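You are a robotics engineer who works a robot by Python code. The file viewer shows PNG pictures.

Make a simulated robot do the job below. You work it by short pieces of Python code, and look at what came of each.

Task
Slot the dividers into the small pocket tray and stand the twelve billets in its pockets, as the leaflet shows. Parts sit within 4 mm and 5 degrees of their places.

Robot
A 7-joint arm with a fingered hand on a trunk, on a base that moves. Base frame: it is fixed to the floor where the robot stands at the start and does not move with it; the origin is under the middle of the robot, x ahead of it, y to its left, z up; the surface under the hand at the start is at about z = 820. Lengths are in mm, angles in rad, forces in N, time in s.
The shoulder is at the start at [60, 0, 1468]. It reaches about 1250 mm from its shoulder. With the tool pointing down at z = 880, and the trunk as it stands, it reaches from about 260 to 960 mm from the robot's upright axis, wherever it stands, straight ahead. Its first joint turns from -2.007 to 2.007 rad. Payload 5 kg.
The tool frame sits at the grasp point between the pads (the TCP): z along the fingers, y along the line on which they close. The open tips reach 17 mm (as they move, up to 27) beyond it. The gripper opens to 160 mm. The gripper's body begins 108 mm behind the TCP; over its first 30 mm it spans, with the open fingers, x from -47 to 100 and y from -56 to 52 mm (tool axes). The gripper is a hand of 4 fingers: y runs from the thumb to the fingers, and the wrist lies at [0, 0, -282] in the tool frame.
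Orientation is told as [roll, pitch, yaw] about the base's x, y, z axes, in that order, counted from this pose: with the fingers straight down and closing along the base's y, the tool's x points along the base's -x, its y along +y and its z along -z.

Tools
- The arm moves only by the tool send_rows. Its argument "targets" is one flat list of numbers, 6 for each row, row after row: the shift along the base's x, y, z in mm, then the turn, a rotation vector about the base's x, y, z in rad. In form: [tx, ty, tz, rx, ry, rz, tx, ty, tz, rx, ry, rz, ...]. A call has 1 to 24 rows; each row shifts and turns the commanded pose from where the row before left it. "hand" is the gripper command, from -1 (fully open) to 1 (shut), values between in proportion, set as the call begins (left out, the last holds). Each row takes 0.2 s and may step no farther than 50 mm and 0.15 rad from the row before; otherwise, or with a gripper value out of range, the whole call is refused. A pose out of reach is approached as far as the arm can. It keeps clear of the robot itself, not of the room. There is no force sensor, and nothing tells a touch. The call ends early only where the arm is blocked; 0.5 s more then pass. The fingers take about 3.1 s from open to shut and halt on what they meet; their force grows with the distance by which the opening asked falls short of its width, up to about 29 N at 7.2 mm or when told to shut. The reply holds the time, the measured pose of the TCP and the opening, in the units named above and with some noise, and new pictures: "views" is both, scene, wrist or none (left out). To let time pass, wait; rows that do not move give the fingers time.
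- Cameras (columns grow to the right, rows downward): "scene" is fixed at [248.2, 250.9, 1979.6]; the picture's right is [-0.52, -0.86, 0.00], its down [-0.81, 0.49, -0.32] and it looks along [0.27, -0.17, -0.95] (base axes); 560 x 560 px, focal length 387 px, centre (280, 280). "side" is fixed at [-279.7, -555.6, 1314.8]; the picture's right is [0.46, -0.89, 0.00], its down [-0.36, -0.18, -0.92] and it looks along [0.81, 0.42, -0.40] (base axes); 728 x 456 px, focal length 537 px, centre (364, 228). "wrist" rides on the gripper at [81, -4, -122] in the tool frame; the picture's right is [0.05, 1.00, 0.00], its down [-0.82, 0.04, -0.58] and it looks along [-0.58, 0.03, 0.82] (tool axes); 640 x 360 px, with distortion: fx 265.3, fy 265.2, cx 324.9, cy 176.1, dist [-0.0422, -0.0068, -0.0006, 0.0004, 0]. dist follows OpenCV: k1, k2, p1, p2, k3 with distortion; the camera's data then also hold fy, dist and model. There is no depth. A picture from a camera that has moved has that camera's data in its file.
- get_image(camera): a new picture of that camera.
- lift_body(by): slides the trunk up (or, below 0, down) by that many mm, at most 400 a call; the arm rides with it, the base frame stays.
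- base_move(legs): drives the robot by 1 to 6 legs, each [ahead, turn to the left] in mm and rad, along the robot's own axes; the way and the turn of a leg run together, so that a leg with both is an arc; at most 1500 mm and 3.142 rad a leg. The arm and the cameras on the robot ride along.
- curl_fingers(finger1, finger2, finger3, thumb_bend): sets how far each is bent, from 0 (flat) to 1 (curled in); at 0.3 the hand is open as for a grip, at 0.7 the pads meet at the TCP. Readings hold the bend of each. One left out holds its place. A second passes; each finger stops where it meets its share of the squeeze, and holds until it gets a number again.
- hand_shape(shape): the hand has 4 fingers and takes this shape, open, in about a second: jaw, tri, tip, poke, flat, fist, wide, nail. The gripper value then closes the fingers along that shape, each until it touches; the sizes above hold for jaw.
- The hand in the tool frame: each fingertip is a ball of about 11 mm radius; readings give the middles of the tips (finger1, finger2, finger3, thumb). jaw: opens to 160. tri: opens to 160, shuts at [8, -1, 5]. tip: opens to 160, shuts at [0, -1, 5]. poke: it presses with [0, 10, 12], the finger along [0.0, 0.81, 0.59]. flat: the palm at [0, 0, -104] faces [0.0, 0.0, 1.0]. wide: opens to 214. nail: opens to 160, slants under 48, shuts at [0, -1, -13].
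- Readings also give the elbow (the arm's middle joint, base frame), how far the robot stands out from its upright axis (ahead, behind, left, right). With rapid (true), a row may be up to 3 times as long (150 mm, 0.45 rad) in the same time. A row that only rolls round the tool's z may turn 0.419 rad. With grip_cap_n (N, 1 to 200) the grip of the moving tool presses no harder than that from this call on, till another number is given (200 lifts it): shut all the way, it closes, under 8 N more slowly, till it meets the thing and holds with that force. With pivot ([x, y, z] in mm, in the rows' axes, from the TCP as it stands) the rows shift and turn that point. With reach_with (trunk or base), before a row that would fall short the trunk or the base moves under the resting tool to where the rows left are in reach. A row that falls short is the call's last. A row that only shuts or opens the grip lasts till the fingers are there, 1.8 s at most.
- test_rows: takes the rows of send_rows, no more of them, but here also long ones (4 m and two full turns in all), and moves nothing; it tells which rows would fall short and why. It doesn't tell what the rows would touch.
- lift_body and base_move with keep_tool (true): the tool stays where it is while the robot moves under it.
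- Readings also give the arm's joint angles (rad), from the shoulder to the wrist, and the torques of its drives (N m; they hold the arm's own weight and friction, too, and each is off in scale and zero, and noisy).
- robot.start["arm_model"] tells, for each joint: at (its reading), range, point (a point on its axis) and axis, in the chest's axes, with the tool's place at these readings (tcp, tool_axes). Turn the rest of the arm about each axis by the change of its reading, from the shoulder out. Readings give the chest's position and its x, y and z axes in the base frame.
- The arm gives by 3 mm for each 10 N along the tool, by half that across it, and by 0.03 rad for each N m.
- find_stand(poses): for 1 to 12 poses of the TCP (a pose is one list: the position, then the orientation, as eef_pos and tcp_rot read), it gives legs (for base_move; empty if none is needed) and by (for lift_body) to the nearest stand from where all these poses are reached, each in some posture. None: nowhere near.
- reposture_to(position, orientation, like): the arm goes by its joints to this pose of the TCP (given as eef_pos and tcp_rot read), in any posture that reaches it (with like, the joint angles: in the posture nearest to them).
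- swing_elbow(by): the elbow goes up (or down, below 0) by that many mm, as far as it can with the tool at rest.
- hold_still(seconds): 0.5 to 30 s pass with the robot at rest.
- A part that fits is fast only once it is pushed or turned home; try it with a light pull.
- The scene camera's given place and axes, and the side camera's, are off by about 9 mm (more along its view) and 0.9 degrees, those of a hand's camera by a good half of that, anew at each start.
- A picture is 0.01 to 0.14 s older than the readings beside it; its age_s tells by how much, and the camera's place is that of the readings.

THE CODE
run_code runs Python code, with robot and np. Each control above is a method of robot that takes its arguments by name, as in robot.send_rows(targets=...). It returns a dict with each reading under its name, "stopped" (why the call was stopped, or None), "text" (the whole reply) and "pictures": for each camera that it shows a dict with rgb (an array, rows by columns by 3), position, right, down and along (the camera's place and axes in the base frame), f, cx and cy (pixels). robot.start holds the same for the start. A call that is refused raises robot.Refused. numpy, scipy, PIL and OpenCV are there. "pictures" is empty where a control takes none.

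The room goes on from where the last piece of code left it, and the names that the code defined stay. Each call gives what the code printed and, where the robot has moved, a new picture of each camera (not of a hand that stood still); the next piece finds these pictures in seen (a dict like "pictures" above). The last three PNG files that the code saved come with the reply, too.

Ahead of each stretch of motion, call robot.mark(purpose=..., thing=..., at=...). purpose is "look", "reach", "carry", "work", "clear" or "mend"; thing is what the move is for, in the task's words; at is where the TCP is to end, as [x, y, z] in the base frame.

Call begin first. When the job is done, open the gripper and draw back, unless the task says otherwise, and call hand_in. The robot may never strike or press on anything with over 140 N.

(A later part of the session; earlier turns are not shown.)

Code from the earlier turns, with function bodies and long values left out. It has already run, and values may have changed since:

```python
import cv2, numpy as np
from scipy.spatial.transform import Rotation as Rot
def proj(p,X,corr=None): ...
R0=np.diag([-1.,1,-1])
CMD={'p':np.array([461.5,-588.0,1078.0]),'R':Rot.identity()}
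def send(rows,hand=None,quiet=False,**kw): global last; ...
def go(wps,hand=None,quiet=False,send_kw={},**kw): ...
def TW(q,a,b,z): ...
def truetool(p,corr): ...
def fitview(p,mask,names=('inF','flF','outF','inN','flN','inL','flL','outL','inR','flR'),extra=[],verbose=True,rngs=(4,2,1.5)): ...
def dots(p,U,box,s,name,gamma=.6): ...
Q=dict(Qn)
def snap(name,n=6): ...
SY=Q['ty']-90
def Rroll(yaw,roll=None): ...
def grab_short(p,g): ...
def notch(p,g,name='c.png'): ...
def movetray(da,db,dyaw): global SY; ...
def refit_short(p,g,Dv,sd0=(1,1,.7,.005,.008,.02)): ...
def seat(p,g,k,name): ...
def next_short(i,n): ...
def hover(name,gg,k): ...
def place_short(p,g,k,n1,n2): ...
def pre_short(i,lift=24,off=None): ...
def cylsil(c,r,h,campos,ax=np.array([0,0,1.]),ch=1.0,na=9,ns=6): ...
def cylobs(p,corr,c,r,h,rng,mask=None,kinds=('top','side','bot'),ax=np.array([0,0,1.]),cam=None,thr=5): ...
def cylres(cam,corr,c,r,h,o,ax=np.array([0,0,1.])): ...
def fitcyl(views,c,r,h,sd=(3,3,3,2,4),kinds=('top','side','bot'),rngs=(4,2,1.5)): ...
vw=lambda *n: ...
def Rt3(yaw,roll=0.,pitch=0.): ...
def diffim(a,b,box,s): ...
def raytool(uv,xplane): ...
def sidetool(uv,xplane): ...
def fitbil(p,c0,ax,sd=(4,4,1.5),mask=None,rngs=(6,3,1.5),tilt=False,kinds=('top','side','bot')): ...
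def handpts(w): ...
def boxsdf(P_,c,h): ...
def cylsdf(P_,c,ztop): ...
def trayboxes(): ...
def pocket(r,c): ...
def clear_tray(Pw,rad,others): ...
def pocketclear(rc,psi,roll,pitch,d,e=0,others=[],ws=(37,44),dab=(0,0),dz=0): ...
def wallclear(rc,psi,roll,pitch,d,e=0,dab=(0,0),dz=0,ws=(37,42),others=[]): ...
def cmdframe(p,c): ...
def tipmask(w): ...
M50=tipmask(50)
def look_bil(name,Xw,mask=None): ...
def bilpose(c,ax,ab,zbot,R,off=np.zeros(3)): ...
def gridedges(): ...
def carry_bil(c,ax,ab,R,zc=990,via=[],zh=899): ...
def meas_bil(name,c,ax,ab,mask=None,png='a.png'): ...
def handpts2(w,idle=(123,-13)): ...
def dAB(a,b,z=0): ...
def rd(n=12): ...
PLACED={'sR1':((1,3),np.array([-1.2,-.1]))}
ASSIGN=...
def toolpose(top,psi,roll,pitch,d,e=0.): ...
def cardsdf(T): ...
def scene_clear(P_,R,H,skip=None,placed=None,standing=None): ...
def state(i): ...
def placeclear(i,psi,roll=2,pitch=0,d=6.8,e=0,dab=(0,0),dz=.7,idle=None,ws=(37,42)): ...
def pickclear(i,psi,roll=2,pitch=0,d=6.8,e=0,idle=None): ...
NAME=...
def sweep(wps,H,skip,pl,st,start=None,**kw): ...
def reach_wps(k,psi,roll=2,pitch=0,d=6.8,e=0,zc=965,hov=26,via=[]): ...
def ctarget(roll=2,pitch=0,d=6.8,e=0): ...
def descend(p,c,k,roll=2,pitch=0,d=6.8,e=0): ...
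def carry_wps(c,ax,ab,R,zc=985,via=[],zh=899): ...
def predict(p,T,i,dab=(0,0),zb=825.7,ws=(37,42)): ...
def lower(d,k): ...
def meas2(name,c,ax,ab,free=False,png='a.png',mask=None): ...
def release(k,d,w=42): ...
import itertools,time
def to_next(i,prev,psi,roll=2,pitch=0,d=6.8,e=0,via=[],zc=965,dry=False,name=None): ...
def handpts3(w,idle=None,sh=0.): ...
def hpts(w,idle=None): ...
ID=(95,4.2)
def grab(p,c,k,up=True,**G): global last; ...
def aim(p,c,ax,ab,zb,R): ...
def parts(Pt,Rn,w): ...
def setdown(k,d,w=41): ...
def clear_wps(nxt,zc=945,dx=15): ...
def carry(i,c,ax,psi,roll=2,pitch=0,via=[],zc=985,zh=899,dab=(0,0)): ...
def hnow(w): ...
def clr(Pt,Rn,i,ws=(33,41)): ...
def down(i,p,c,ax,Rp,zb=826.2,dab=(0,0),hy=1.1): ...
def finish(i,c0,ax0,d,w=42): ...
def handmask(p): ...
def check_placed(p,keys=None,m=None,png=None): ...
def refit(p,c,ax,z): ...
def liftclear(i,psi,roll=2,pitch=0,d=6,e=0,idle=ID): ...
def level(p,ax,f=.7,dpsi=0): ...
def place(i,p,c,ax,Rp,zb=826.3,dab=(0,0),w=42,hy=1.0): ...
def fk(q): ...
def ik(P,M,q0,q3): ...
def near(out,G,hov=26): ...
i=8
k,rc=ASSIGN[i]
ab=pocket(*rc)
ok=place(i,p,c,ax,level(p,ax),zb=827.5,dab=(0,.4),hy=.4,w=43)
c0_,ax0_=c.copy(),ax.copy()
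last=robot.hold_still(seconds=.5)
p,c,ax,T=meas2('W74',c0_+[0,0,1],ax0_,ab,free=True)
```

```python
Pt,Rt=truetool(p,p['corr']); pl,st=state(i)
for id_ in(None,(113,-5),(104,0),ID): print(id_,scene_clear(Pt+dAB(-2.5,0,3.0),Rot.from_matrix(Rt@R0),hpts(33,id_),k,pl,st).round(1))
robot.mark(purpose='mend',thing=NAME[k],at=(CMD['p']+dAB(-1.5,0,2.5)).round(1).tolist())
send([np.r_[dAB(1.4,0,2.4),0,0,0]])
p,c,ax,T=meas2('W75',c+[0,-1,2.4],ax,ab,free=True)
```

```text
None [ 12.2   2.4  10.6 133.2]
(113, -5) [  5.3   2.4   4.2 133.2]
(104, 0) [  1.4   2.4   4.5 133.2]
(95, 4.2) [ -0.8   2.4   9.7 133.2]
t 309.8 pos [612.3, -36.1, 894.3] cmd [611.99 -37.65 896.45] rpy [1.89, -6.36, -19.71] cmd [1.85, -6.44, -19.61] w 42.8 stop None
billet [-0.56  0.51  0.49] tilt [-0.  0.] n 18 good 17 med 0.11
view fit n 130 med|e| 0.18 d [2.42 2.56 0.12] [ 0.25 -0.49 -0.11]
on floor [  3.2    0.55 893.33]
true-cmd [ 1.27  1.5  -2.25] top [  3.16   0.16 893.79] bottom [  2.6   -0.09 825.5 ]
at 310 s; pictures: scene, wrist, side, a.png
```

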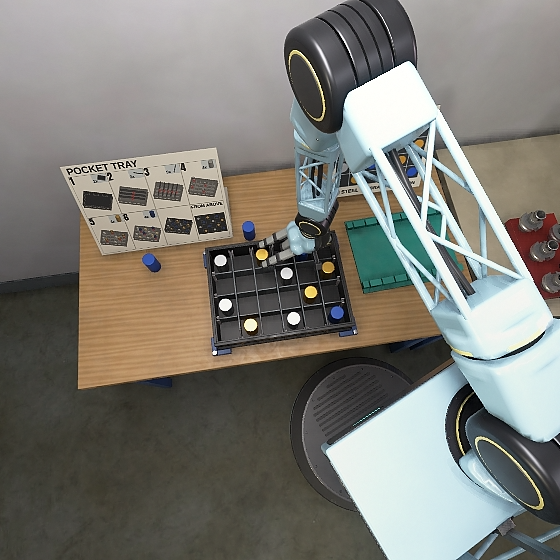

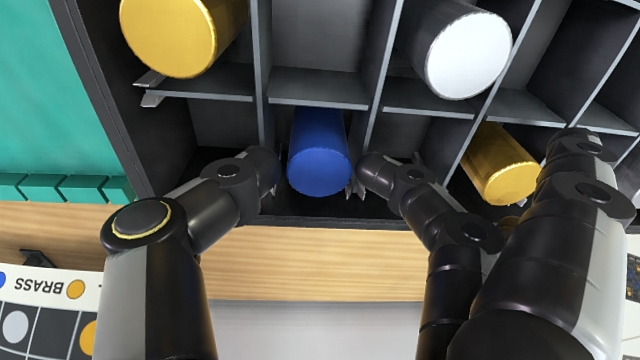

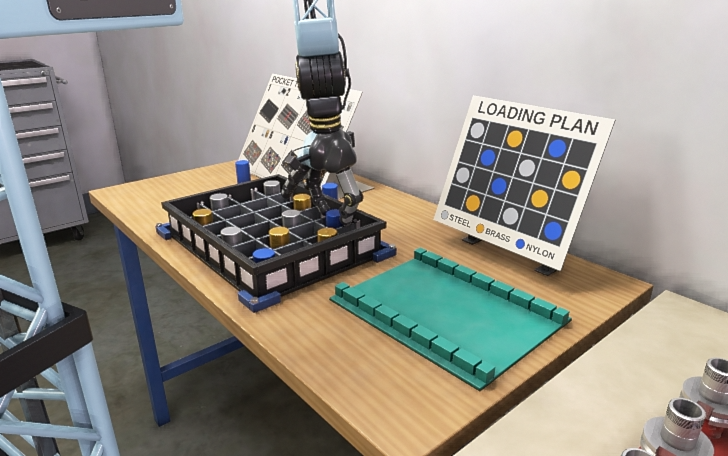

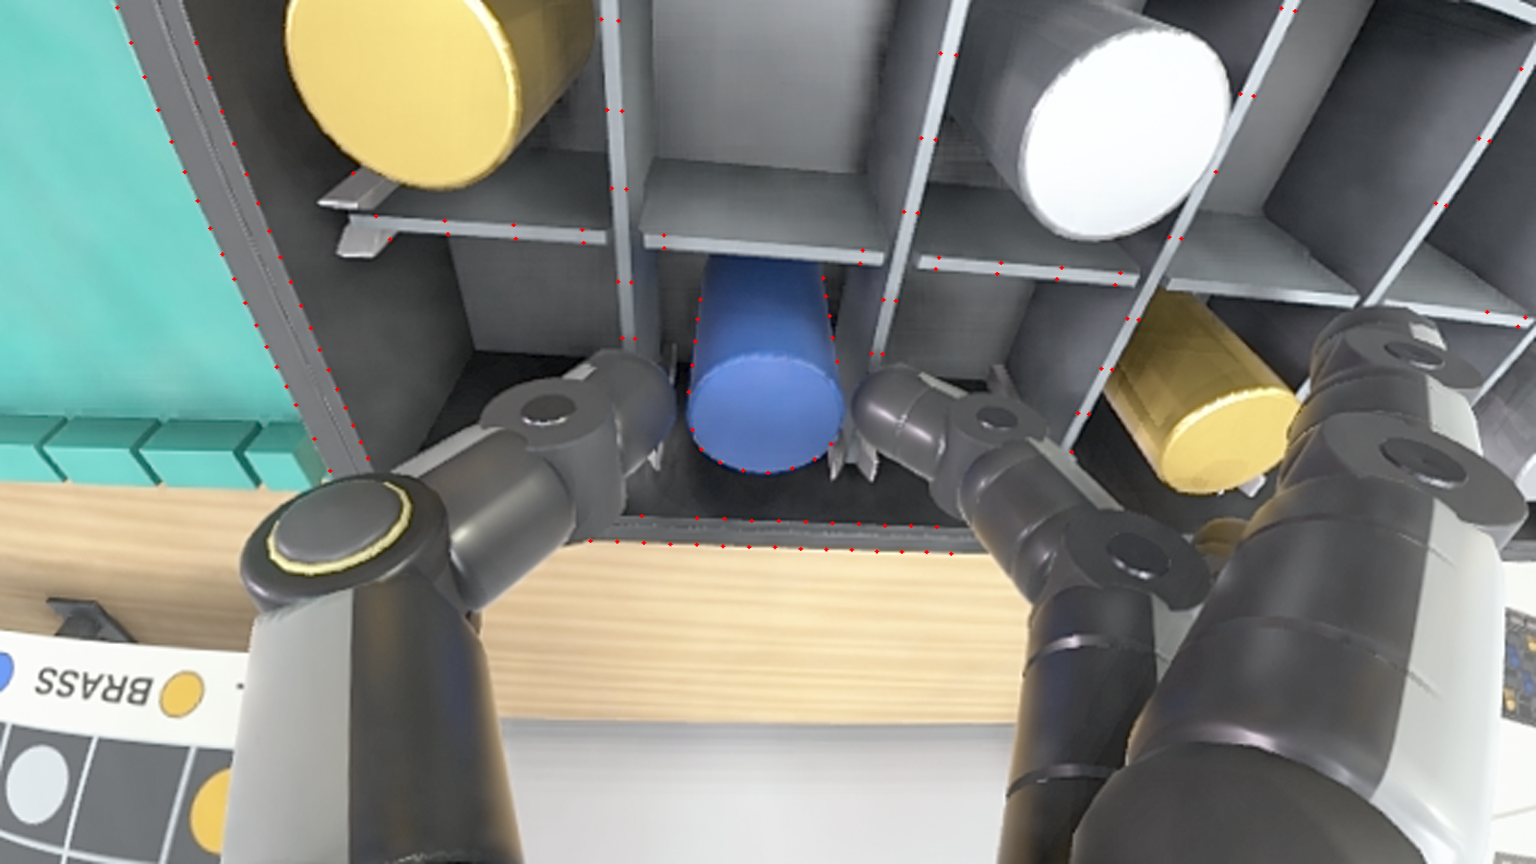

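```python
r=send([[0]*6],hand=1); print(r['bend'])
last=robot.curl_fingers(finger1=0.02,finger3=0.02); print(last['bend'],last['fingertips'])
go([(CMD['p']+[0,0,2.0],CMD['R'],1),(CMD['p']+dAB(-3.2,0,1.6),CMD['R'])],acc=2,vmax=2)
p,c,ax,T=meas2('W76',c+[0,.4,.3],ax,ab); Pt,Rt=truetool(p,p['corr']); print(clr(Pt,Rt,i))
```

```text
t 311.1 pos [612.3, -36.2, 893.9] cmd [611.99 -37.65 896.45] rpy [1.89, -6.36, -19.71] cmd [1.85, -6.44, -19.61] w 32.2 stop None
[0.12, 0.63, 0.12, 0.61]
[0.01, 0.63, 0.08, 0.61] [[30.3, 124.9, -14.5], [-0.3, 25.3, 6.6], [-29.8, 115.9, -8.1], [0.4, -29.4, 3.8]]
t 313.3 pos [610.4, -38.6, 895.0] cmd [610.76 -40.6  898.05] rpy [1.89, -6.36, -19.71] cmd [1.85, -6.44, -19.61] w 142.6 stop None
billet [-1.43 -0.14  0.47] tilt [-0.  0.] n 16 good 12 med 0.31
view fit n 127 med|e| 0.18 d [2.59 0.21 0.95] [ 0.36 -0.36  0.01]
true-cmd [ 0.8   1.24 -2.29] top [ -1.08   0.71 895.45] bottom [ -1.61   0.43 827.15]
[[  8.    2.4   6.5 132.9]
 [  8.    4.    6.5 132.9]]
at 313 s; pictures: scene, wrist, side, a.png
```

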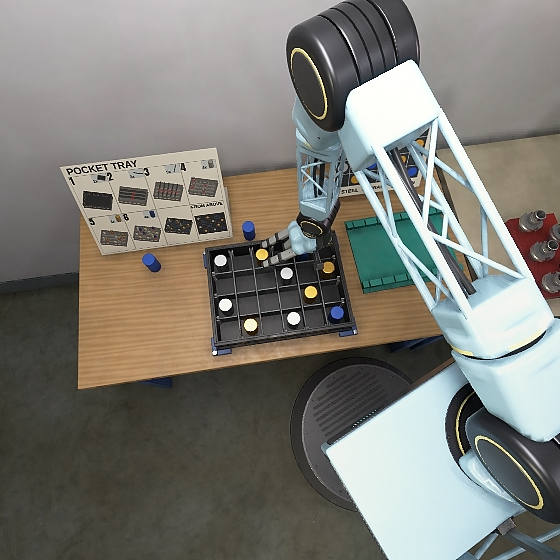

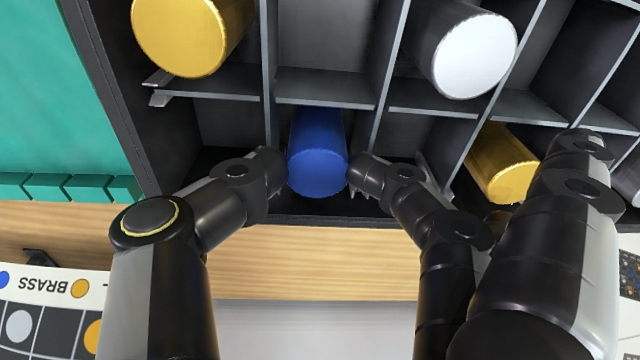

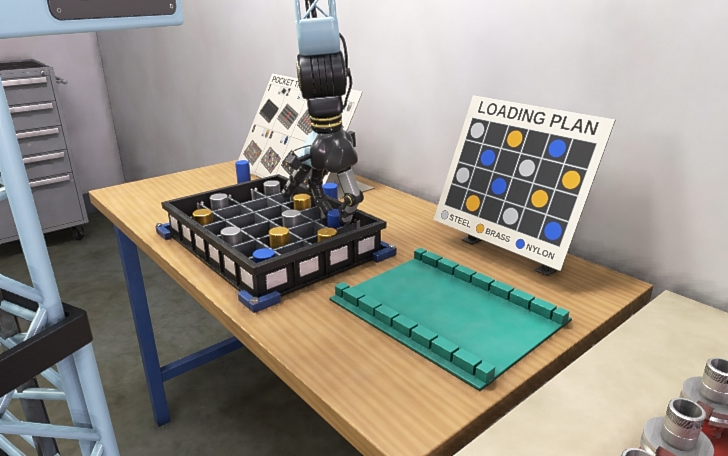

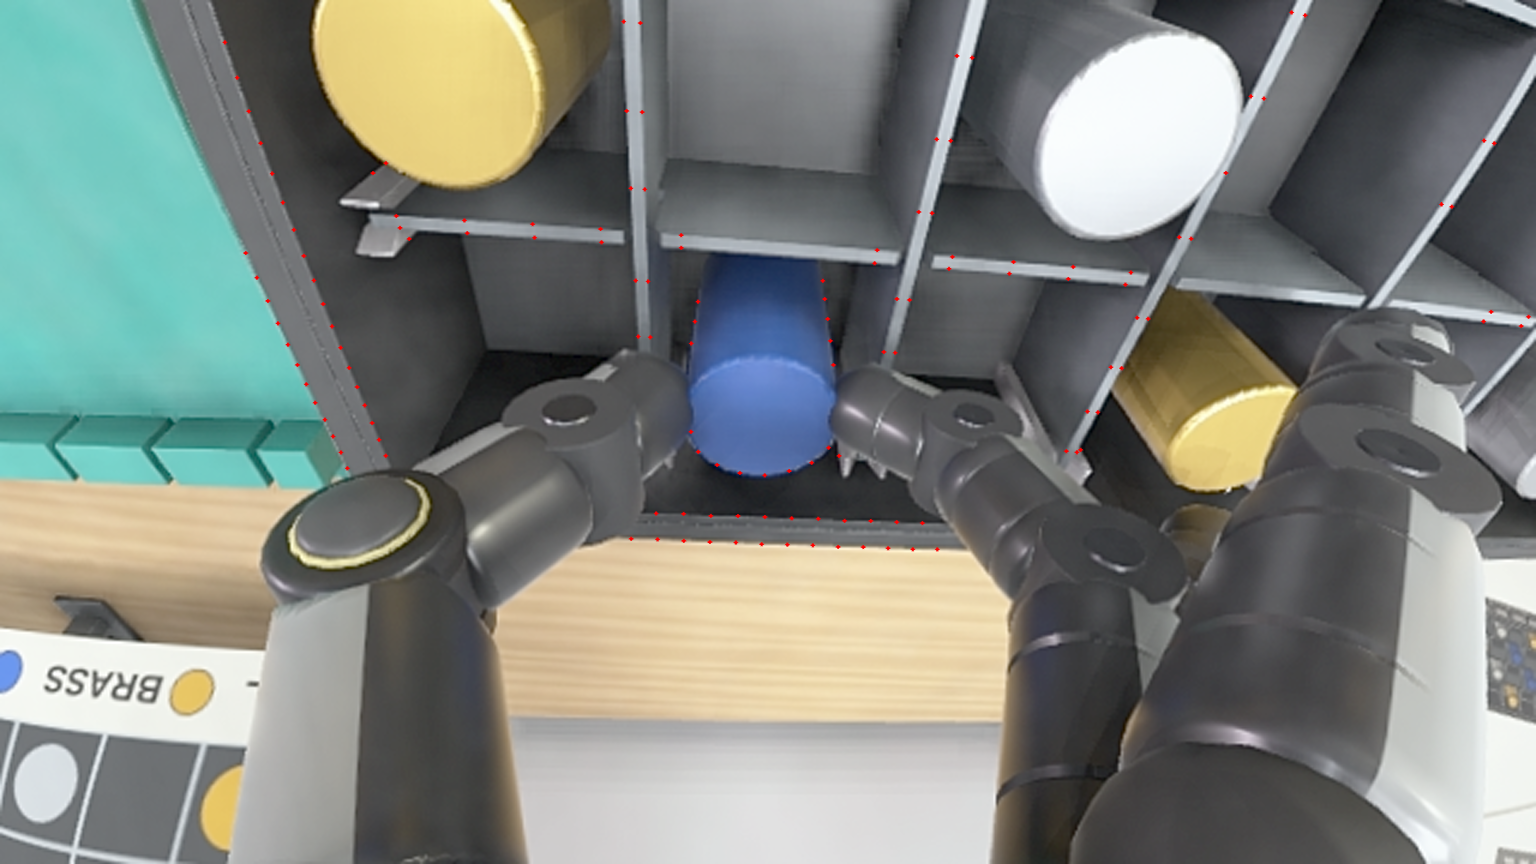

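```python
c0_,ax0_=c.copy(),ax.copy()
send([np.r_[dAB(.4,0,-1.4),0,0,0]],quiet=True)
ok=finish(i,c0_,ax0_,[0,0,0],43); print(ok)
```

```text
t 315.3 pos [610.1, -40.1, 894.4] cmd [610.91 -40.23 896.65] rpy [1.89, -6.36, -19.71] cmd [1.85, -6.44, -19.61] w 43.8 stop None
tip [[30.3, 124.9, -14.5], [-0.7, 32.5, 5.5], [-30.1, 119.1, -10.7], [0.3, -33.4, 4.0]] [0.01, 0.59, 0.06, 0.59]
billet [-0.67 -0.5   0.75] tilt [0. 0.] n 16 good 16 med 0.18
view fit n 129 med|e| 0.2 d [3.11 0.89 0.56] [ 0.31 -0.48 -0.02]
on floor [ -1.29   0.57 893.33]
true-cmd [ 0.63  1.01 -1.89] top [ -1.34  -0.06 894.08] bottom [ -1.83  -0.39 825.78]
True
at 315 s; pictures: scene, wrist, side, b.png
```

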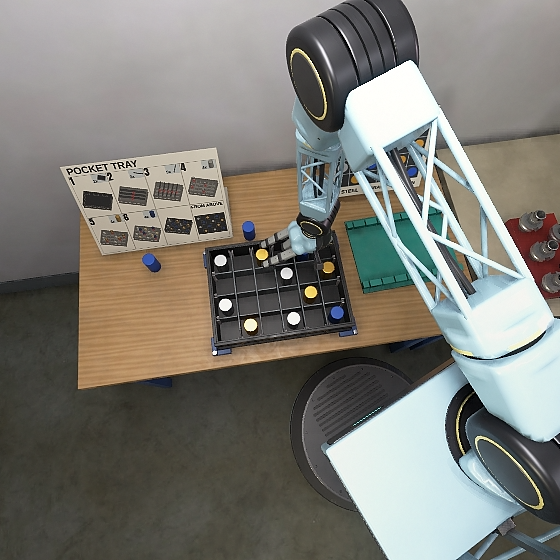

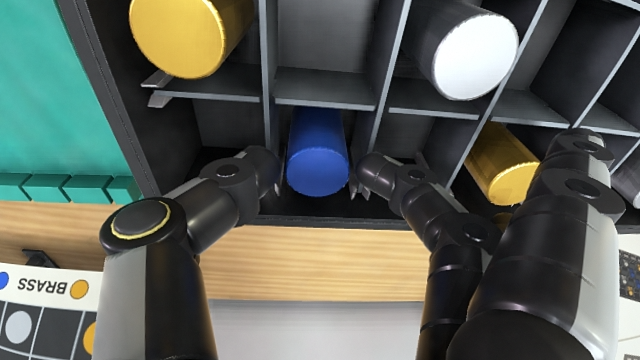

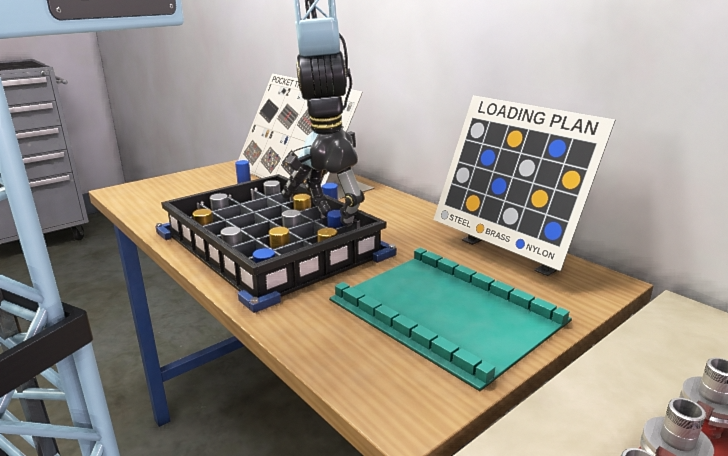

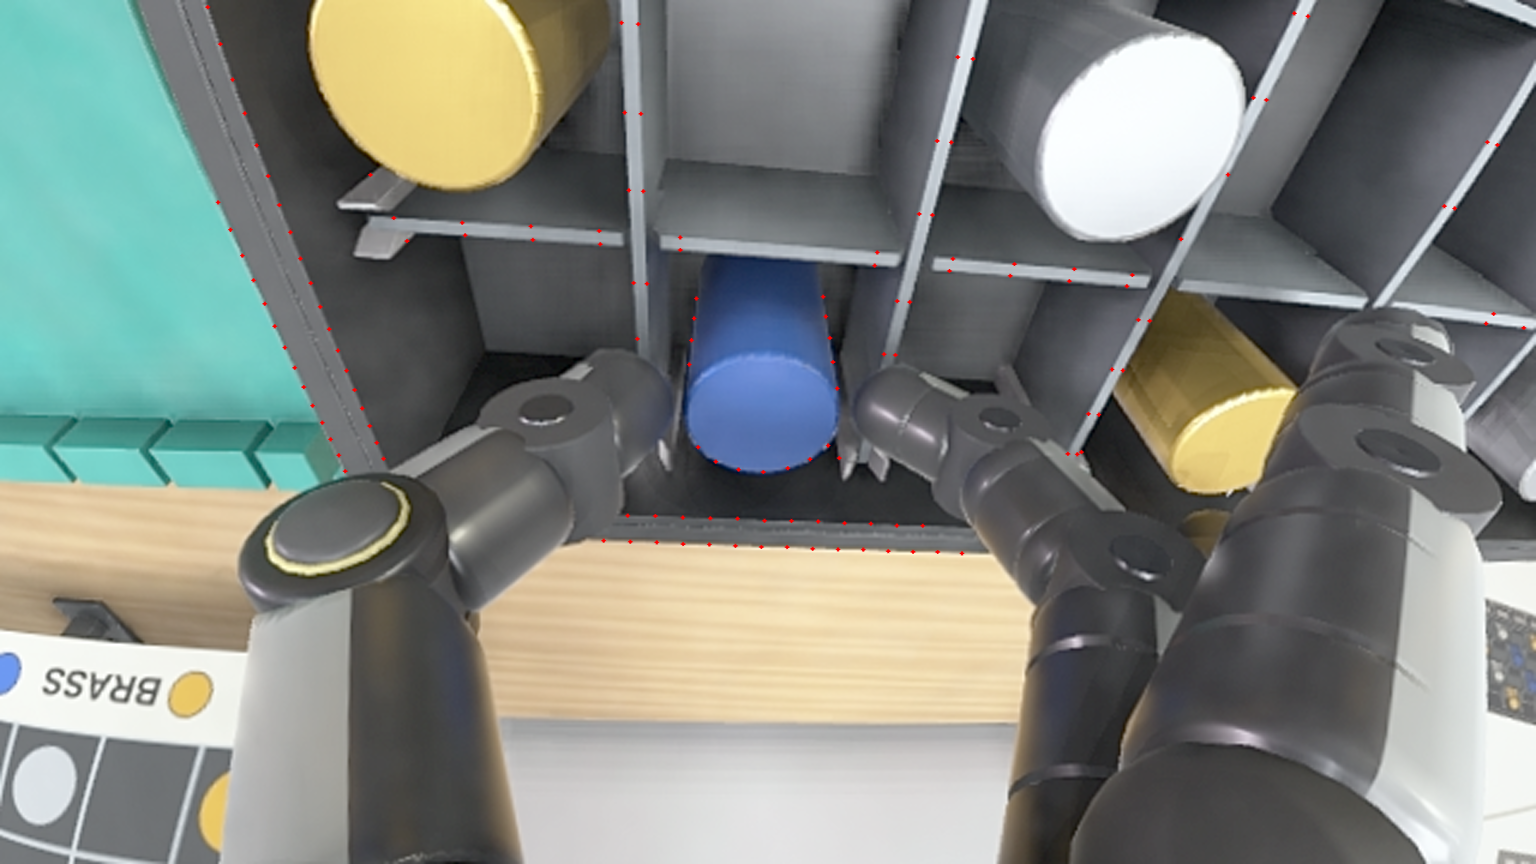

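```python
for i in(9,10):
    print(ASSIGN[i])
    for psi in range(-40,131,10): print('  ',psi,liftclear(i,psi,2,0,4.5).round(0),placeclear(i,psi,2,0,4.5,0,ws=(33,43)).round(1)[:3],placeclear(i,psi,2,0,4.5,0,ws=(33,43),idle=ID).round(1)[:3])
```

```text
('nB2', (2, 2))
   -40 [  9.  34.  37. -16.] [35.7  1.  21. ] [35.7  1.  20.8]
   -30 [ 16.  36.  45. -15.] [28.4  1.  13.7] [28.4  1.   5.8]
   -20 [ 24.  41.  54. -15.] [24.6  1.3  7.5] [24.6  1.3 -3.1]
   -10 [ 30.  49.  58. -15.] [24.2  1.3  7.5] [24.2  1.3  0.4]
   0 [14. 34. 42. -4.] [27.2  1.3 10.7] [27.2  1.3 10.7]
   10 [-2. 18. 26. 11.] [24.2  1.3  7.5] [24.2  1.3  0.4]
   20 [-16.   4.   8.  26.] [24.6  1.3  7.5] [ 24.6   1.3 -10.5]
   30 [-6. -1.  3. 41.] [11.9  1.  12.4] [ 11.9   1.  -10.5]
   40 [ 0.  3.  3. 46.] [ 5.2  1.  13.2] [  5.2   1.  -10.5]
   50 [-9. 11.  5. 50.] [ 5.1  1.  16.4] [ 0.8  1.  -3.3]
   60 [-13.  -0.   3.  52.] [ 6.1  1.  12. ] [ -4.3   1.  -10.5]
   70 [-3. -0.  4. 48.] [ 5.1  1.  14.3] [ -6.6   1.  -10.5]
   80 [  0.   8. -13.  46.] [ 5.1  1.3 23. ] [-5.8  1.3 -4.4]
   90 [ -1.  19. -15.  38.] [ 6.6  1.3 34.7] [-2.   1.3 10.8]
   100 [ 0.  6. -9. 26.] [ 5.1  1.3 23. ] [-5.8  1.3 -4.4]
   110 [-3. -0. -4. 15.] [ 5.1  1.  14.3] [ -6.6   1.  -10.5]
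   120 [-13.   1. -15.   5.] [ 6.1  1.  12. ] [ -4.3   1.  -10.5]
   130 [ -9.  13. -15.   1.] [ 5.1  1.  16.4] [ 0.8  1.  -3.3]
('nL', (1, 1))
   -40 [113. 133.  99.  -2.] [ 5.2  1.  13.2] [ -8.5   1.  -10.5]
   -30 [107. 128.  99.  10.] [ 5.5  1.  12.4] [-12.8   1.  -10.5]
   -20 [103. 127.  99.  25.] [ 5.1  1.3 18.3] [-12.8   1.3 -10.5]
   -10 [100. 128.  99.  37.] [ 7.6  1.3 29.2] [-12.8   1.3   3.8]
   0 [ 99. 132.  99.  51.] [11.9  1.3 39.5] [-11.3   1.3  19.2]
   10 [100. 139.  99.  66.] [ 7.6  1.3 29.2] [-12.8   1.3   3.8]
   20 [103. 147.  99.  62.] [ 5.1  1.3 18.3] [-12.8   1.3 -10.5]
   30 [110. 155.  99.  57.] [ 5.5  1.  12.4] [-12.8   1.  -10.5]
   40 [118. 163.  99.  52.] [ 6.6  1.  13.2] [ -8.5   1.  -10.5]
   50 [128. 164.  99.  47.] [ 5.1  1.  16.4] [-0.6  1.  -3.3]
   60 [138. 161.  99.  44.] [ 6.6  1.  12. ] [  6.6   1.  -10.5]
   70 [135. 161.  99.  42.] [17.9  1.   7.5] [ 17.9   1.  -10.5]
   80 [133. 161.  99.  40.] [35.   1.3  7.5] [35.   1.3 -4.4]
   90 [132. 145.  99.  39.] [41.7  1.3 12.9] [41.7  1.3 10.8]
   100 [112. 127.  99.  40.] [38.5  1.3  7.5] [38.5  1.3 -4.4]
   110 [ 93. 110.  99.  42.] [39.   1.   7.5] [ 39.    1.  -10.5]
   120 [76. 91. 99. 44.] [43.  1. 12.] [ 43.    1.  -10.5]
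   130 [61. 77. 91. 47.] [49.7  1.  16.4] [49.7  1.  -3.3]
at 315 s; pictures: none, as the robot has not moved
```

```python
i=9;k,rc=ASSIGN[i]; ab=pocket(*rc); res=[]
for psi,pitch,roll in itertools.product(range(0,22,2),(-15,-10,0,10,15,20),(2,3)):
    a=np.minimum(pickclear(i,psi,roll,pitch,4.5,0),pickclear(i,psi,roll,pitch,4.5,0,idle=ID)); res.append((a.min().round(1),psi,roll,pitch,a.round(1).tolist()))
res.sort(reverse=True); [print(x) for x in res[:8]]; print([x for x in res if x[3]==0][:3])
for psi in(-190,-180,-170,-160): print(psi,liftclear(i,psi,2,0,4.5).round(0),placeclear(i,psi,2,0,4.5,0,ws=(33,43),idle=ID).round(1)[:3],liftclear(10,psi,2,0,4.5).round(0),placeclear(10,psi,2,0,4.5,0,ws=(33,43),idle=ID).round(1)[:3])
for pitch in(-15,10,15):
    print(pitch,[(psi,placeclear(i,psi,2,pitch,4.5,0,ws=(33,43),idle=ID).round(1)[:3].tolist(),placeclear(i,psi,2,pitch,4.5,0,ws=(33,43)).round(1)[2]) for psi in(-2,0,2)])
```

```text
(np.float64(5.4), 2, 3, -15, [5.4, 26.6, 34.7, 5.4])
(np.float64(4.7), 6, 3, 0, [4.7, 25.1, 32.0, 5.4])
(np.float64(4.6), 6, 2, 0, [4.6, 24.6, 32.0, 4.6])
(np.float64(4.3), 2, 2, -15, [5.4, 26.4, 34.5, 4.3])
(np.float64(4.2), 4, 3, -10, [4.2, 25.6, 33.6, 6.2])
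(np.float64(4.1), 8, 3, 15, [4.2, 27.2, 31.7, 4.1])
(np.float64(3.6), 8, 2, 15, [3.6, 26.1, 31.1, 3.7])
(np.float64(3.5), 4, 2, -10, [3.5, 25.2, 33.6, 5.2])
[(np.float64(4.7), 6, 3, 0, [4.7, 25.1, 32.0, 5.4]), (np.float64(4.6), 6, 2, 0, [4.6, 24.6, 32.0, 4.6]), (np.float64(2.5), 4, 3, 0, [7.8, 28.2, 35.1, 2.5])]
-190 [-2. 20. 37. 17.] [43.9  1.3  0.4] [38. 66. 73. 60.] [37.6  1.3  0.4]
-180 [14. 34. 50. 22.] [62.3  1.3 10.7] [41. 66. 66. 51.] [36.9  1.3 10.7]
-170 [30. 47. 69. 21.] [78.5  1.3  0.4] [38. 76. 67. 37.] [37.6  1.3  0.4]
-160 [24. 42. 64. 16.] [ 73.2   1.3 -10.5] [39. 92. 76. 25.] [ 26.    1.3 -10.5]
-15 [(-2, [23.4, -0.1, 4.4], np.float64(4.4)), (0, [24.5, -0.1, 7.9], np.float64(7.9)), (2, [25.7, -0.1, 10.4], np.float64(11.7))]
10 [(-2, [26.4, 0.6, 10.4], np.float64(12.1)), (0, [25.2, 0.6, 8.6], np.float64(8.6)), (2, [24.2, 0.6, 5.6], np.float64(5.6))]
15 [(-2, [25.7, -0.1, 10.6], np.float64(11.7)), (0, [24.5, -0.1, 7.9], np.float64(7.9)), (2, [23.4, -0.1, 4.4], np.float64(4.4))]
at 315 s; pictures: none, as the robot has not moved
```

```python
G=dict(roll=2.3,pitch=0,d=4.5,e=0)
out=to_next(i,'nB1',6,zc=950,**G)
p=out[0]; m=handmask(p); fitview(p,m,names=('inF','inL','inN','inR','outF','outL','outN','outR'),extra=gridedges(),rngs=(3,2,1.5))
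pts=[TW(Q,a_,209+(z_-823)*145/265,z_) for a_ in(118,150,185,220) for z_ in(823,860,895,930)]
dots(p,proj(p,pts,p['corr']),(320,100,640,360),4,'b.png')
```

```text
pick [ 6.4 49.1 35.3 16.1] [ 4.5 25.4 31.8  5.3] sweep (array([28.97, 48.93, 16.34, 28.72]), 8) every row is in reach
fingertips at the last pose, as now bent (base frame): [[773.0, 193.0, 934.0], [775.0, 96.0, 909.0], [828.0, 170.0, 929.0], [756.0, 33.0, 909.0]]
t 318.8 pos [765.9, 65.4, 912.5] cmd [765.42  64.73 915.67] rpy [2.41, -0.17, -16.79] cmd [2.3, 0.0, -16.63] w 50.2 stop None
[[30.3, 124.9, -14.5], [-0.6, 35.2, 6.4], [-30.1, 123.4, -13.1], [0.1, -37.3, 4.2]] [0.01, 0.58, 0.02, 0.58]
model [ 0.08  0.97 23.12]
billet [ 1.01 -0.51 23.06] tilt [0. 0.] n 30 good 30 med 0.12
30 1.74519864766333
view fit n 101 med|e| 0.27 d [ 2.97 -1.58  2.43] [-0.18 -0.41 -0.2 ]
at 319 s; pictures: scene, wrist, side, a.png, b.png
```

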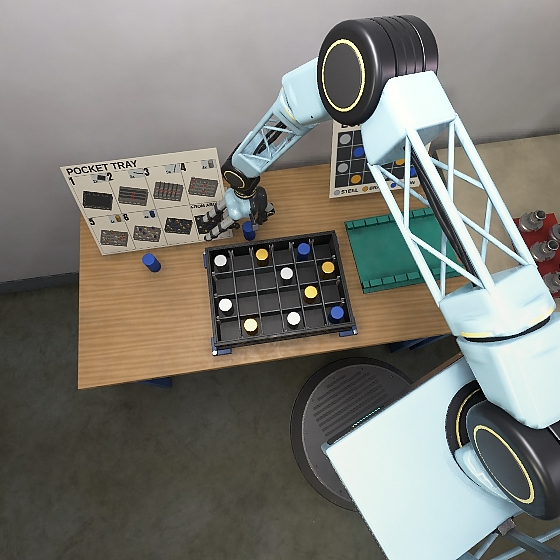

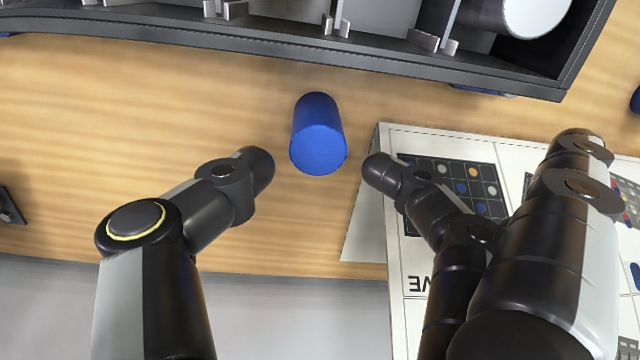

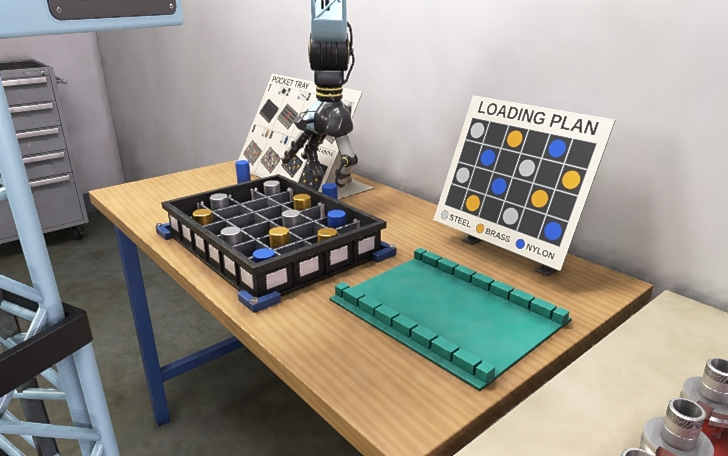

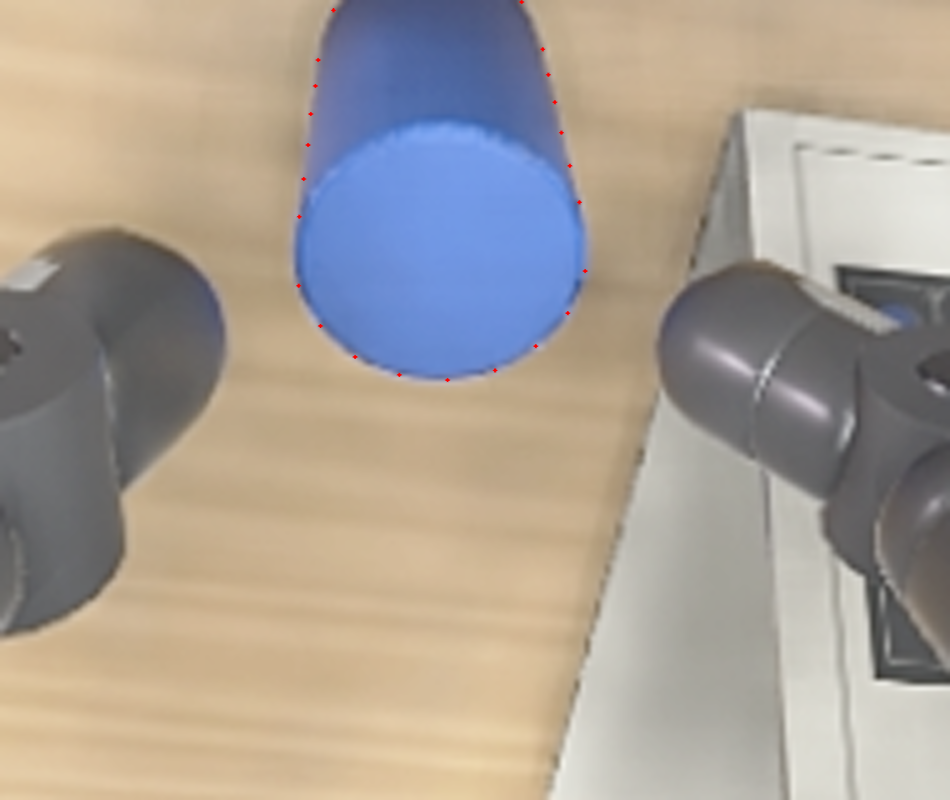

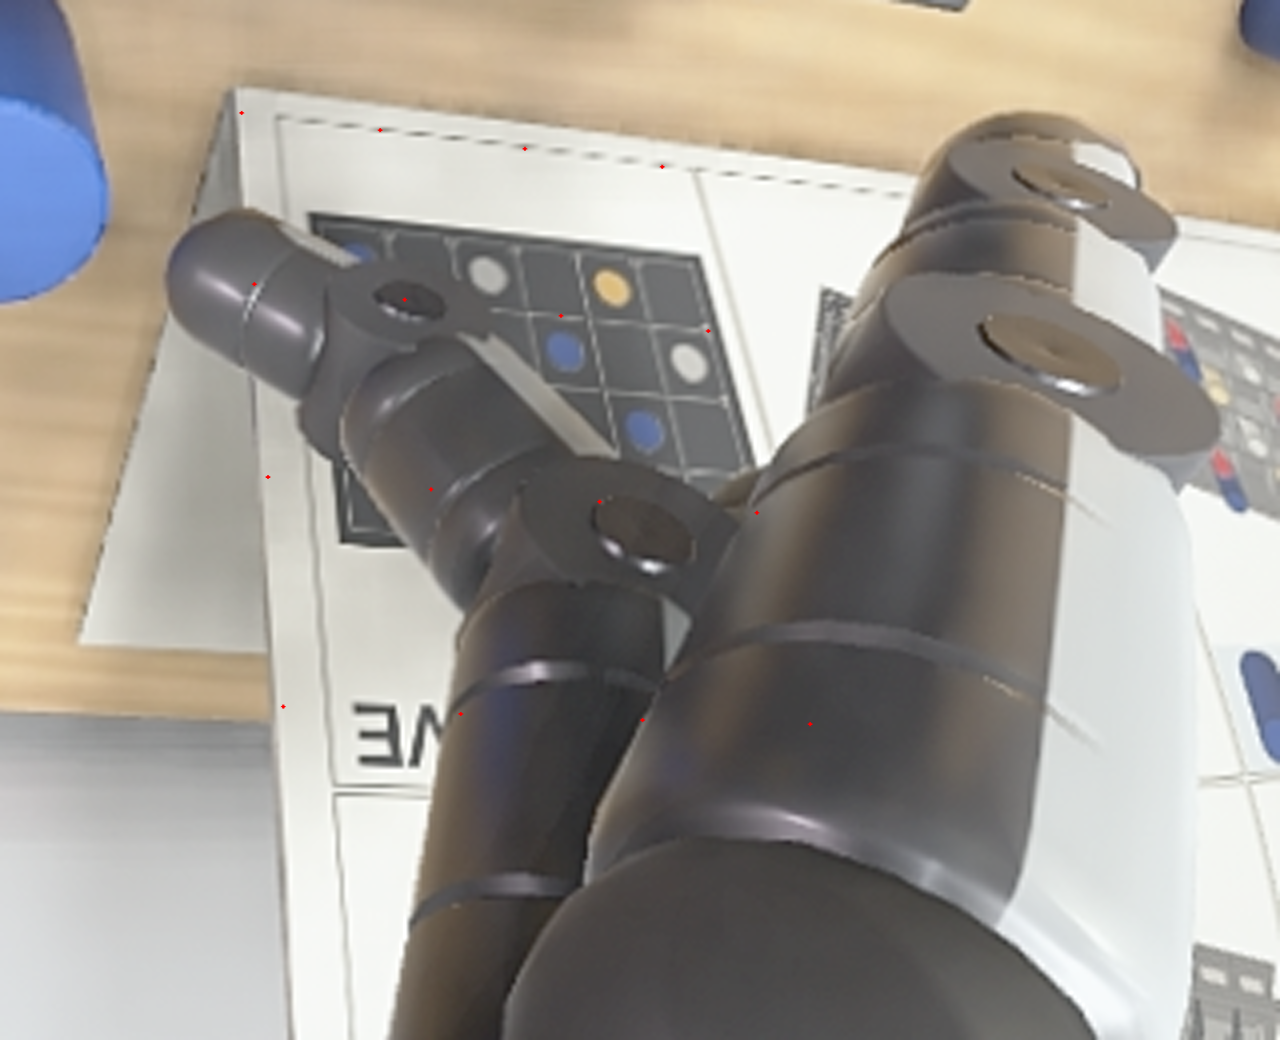

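```python
def grab2(p,c,k,**G):
    ct,ax=descend(p,c,k,**G)
    p=snap('G'+k,4); c,ax_,n=fitbil(p,ct,ax,mask=M50,sd=(2,2,.8),rngs=(3,2,1.5)); print('target',ct)
    err=c-ct
    if np.linalg.norm(err[:2])>3.5 or n<10: print('NOT CLOSED'); return None
    if abs(err[1])>1.3 or abs(err[0])>2 or abs(err[2])>1.3:
        d=(CMD['R'].as_matrix()@R0)@err; print('trim',d); send([np.r_[d,0,0,0]],quiet=True); c=ct
    r=send([[0]*6],hand=1); print(r['bend'],r['fingertips'])
    return c,ax
g=grab2(*out,k,**G)
if g:
    cg=g[0].copy(); p,c,ax,T=carry(i,*g,0,2.3,0); check_placed(p)
```

```text
t 319.9 pos [766.3, 65.9, 891.0] cmd [764.34  64.66 893.08] rpy [2.41, -0.17, -16.79] cmd [2.3, 0.0, -16.63] w 50.2 stop None
billet [ 0.24 -0.38  0.66] tilt [0. 0.] n 30 good 30 med 0.12
target [0.   0.78 0.5 ]
t 321.4 pos [766.4, 65.9, 890.8] cmd [764.34  64.66 893.08] rpy [2.41, -0.17, -16.79] cmd [2.3, 0.0, -16.63] w 34.2 stop None
[0.11, 0.63, 0.13, 0.61] [[30.3, 113.5, -6.2], [-0.4, 24.9, 5.1], [-29.6, 109.9, -3.7], [0.3, -29.2, 3.0]]
(array([10.89, 52.39, 36.74, 20.13]), 11)
t 324.4 pos [531.9, 130.5, 965.9] cmd [533.   128.87 969.48] rpy [2.18, 0.11, -22.57] cmd [2.3, 0.0, -22.63] w 34.1 stop None
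tip [[29.9, 94.9, 4.3], [-0.4, 24.9, 5.1], [-30.1, 95.9, 4.7], [0.3, -29.2, 3.0]] [0.27, 0.63, 0.26, 0.61]
billet [-0.5   0.    0.64] tilt [0.71 0.57] n 28 good 24 med 0.21
view fit n 435 med|e| 0.2 d [0.64 1.04 1.53] [-0.03 -0.09 -0.01]
true-cmd [ 0.7   1.32 -2.88] top [  0.48   0.15 965.95] bottom [ -0.53  -0.74 897.67]
sR2 (3, 3) was [ 0.5 -0.1] now [ 0.2 -0.4] n 12 med 0.29
sL (2, 0) was [-0.2 -0.3] now [ 0.6 -0.5] n 12 med 0.32
bL1 (0, 2) was [1.2 1. ] now [0.9 1.5] n 20 med 0.15
bL2 (3, 1) was [-1.1 -0.8] now [-1.4 -1.6] n 13 med 0.45
bB (2, 4) was [1.4 0.5] now [1.4 1.1] n 18 med 0.25
bR (1, 5) was [-0.7  0.3] now [-0.2  0.1] n 18 med 0.19
nB3 (3, 5) was [ 1.1 -1.3] now [-0.2 -1.3] n 13 med 0.19
at 324 s; pictures: scene, wrist, side, a.png
```

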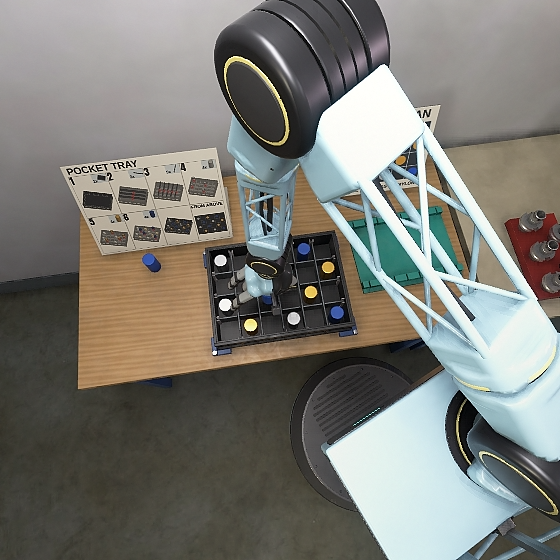

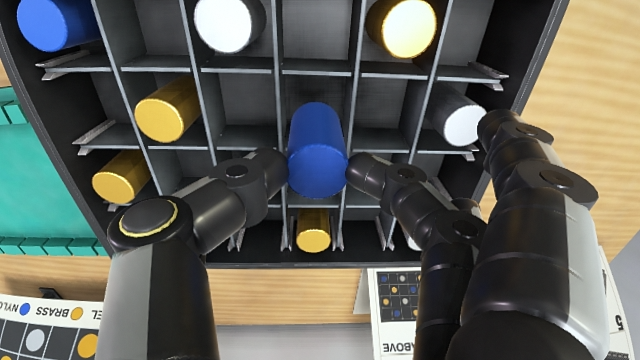

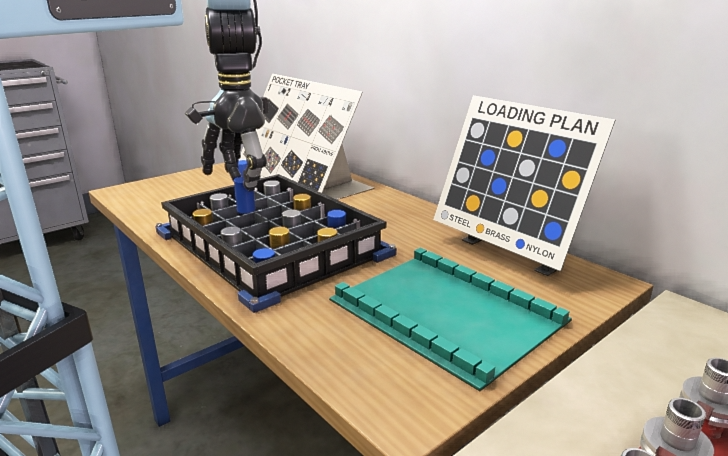

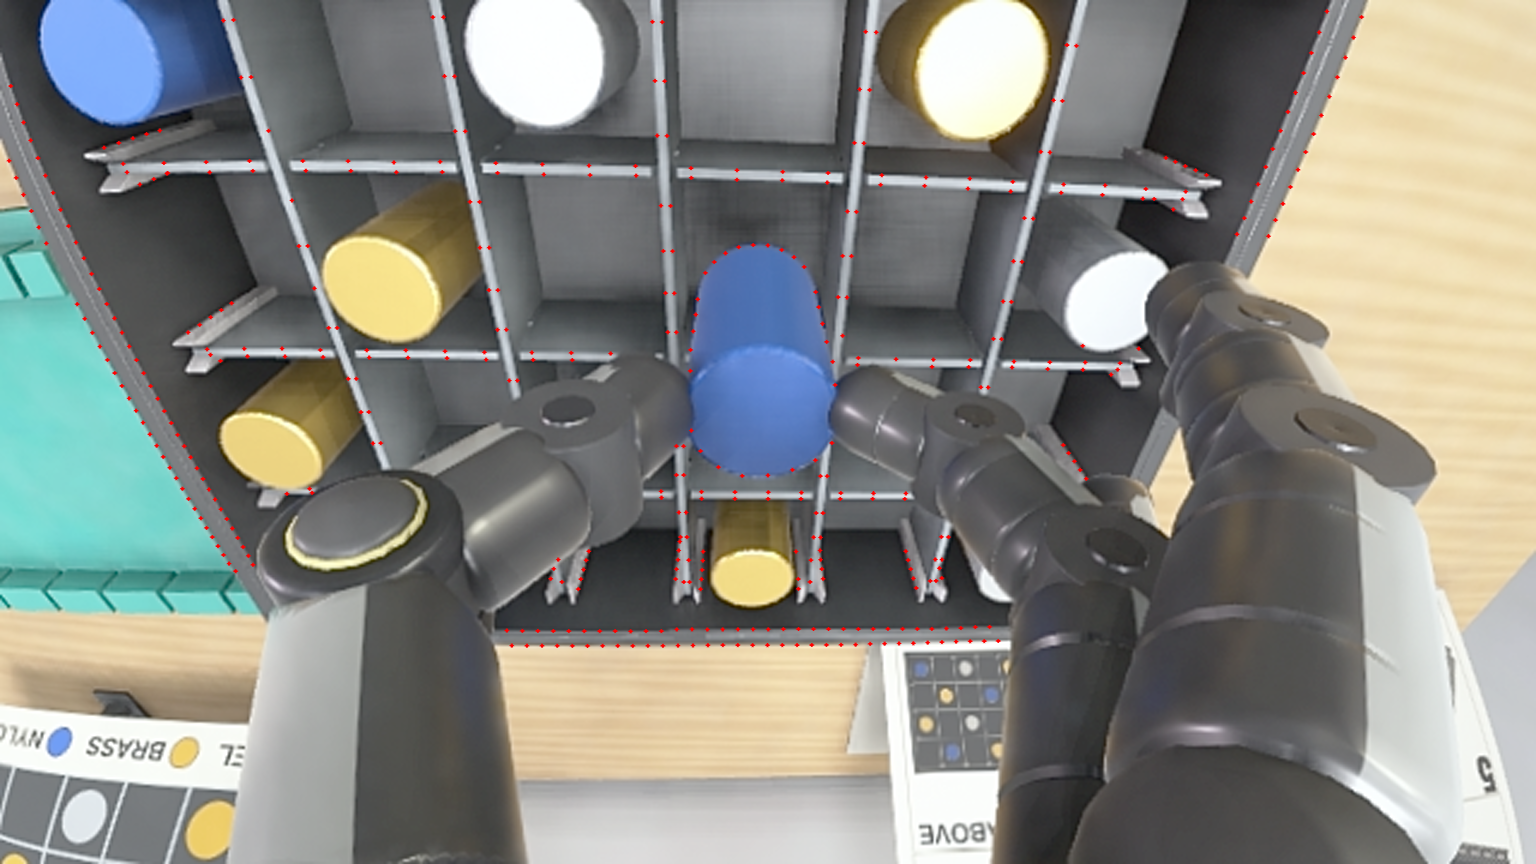

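```python
def place2(i,p,c,ax,Rp,zb=826.6,dab=(0,0),w=43,hy=.3):
    c0,ax0=c,ax; p,c,ax,T=down(i,p,c,ax,Rp,zb=zb,dab=dab,hy=hy)
    m=T[0][:2]*.35+T[1][:2]*.65-dab; dz=min(0,zb-T[1][2]); print('off',m,'dz',dz)
    if np.linalg.norm(m)>3.5 or dz<-3: print('NOT RELEASED'); return False
    if np.linalg.norm(m)>1.3 or dz<-.9: send([np.r_[dAB(-.7*m[0],-.7*m[1],dz),0,0,0]],quiet=True)
    return finish(i,c0,ax0,[0,0,0],w)
ok=place2(i,p,c,ax,level(p,ax,.4)); print(ok)
```

```text
clear [[27.2, 2.0, 11.7, 210.7], [27.2, 3.2, 11.7, 210.7]]
t 325.9 pos [533.4, 128.4, 896.4] cmd [533.18 128.73 898.12] rpy [2.64, -0.4, -22.63] cmd [2.64, -0.3, -22.63] w 34.1 stop None
billet [-0.56 -0.1   0.47] tilt [-0.  0.] n 16 good 14 med 0.25
view fit n 309 med|e| 0.19 d [ 0.91 -0.1   0.43] [ 0.06 -0.01  0.12]
true-cmd [ 1.77 -0.16 -2.88] top [ -0.64   2.   894.77] bottom [ -1.09   1.8  826.47]
clear now [[28.1, 1.6, 11.7, 209.3], [28.1, 2.8, 11.7, 209.3]]
off [-0.93  1.87] dz 0
t 327.6 pos [531.5, 130.2, 895.5] cmd [532.22 129.83 898.12] rpy [2.58, -0.57, -22.63] cmd [2.64, -0.3, -22.63] w 43.1 stop None
tip [[30.1, 101.8, 0.7], [0.6, 29.1, 5.5], [-29.9, 101.9, 1.5], [-0.4, -33.6, 2.5]] [0.21, 0.6, 0.2, 0.59]
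billet [ 0.17 -0.85  1.59] tilt [0. 0.] n 18 good 14 med 0.13
view fit n 303 med|e| 0.2 d [0.25 0.53 1.56] [ 0.06 -0.02  0.12]
on floor [ -0.87   0.39 893.33]
true-cmd [ 1.33 -0.24 -1.98] top [ -0.92  -0.41 894.51] bottom [ -0.86  -0.49 826.21]
True
at 328 s; pictures: scene, wrist, side, a.png, b.png
```

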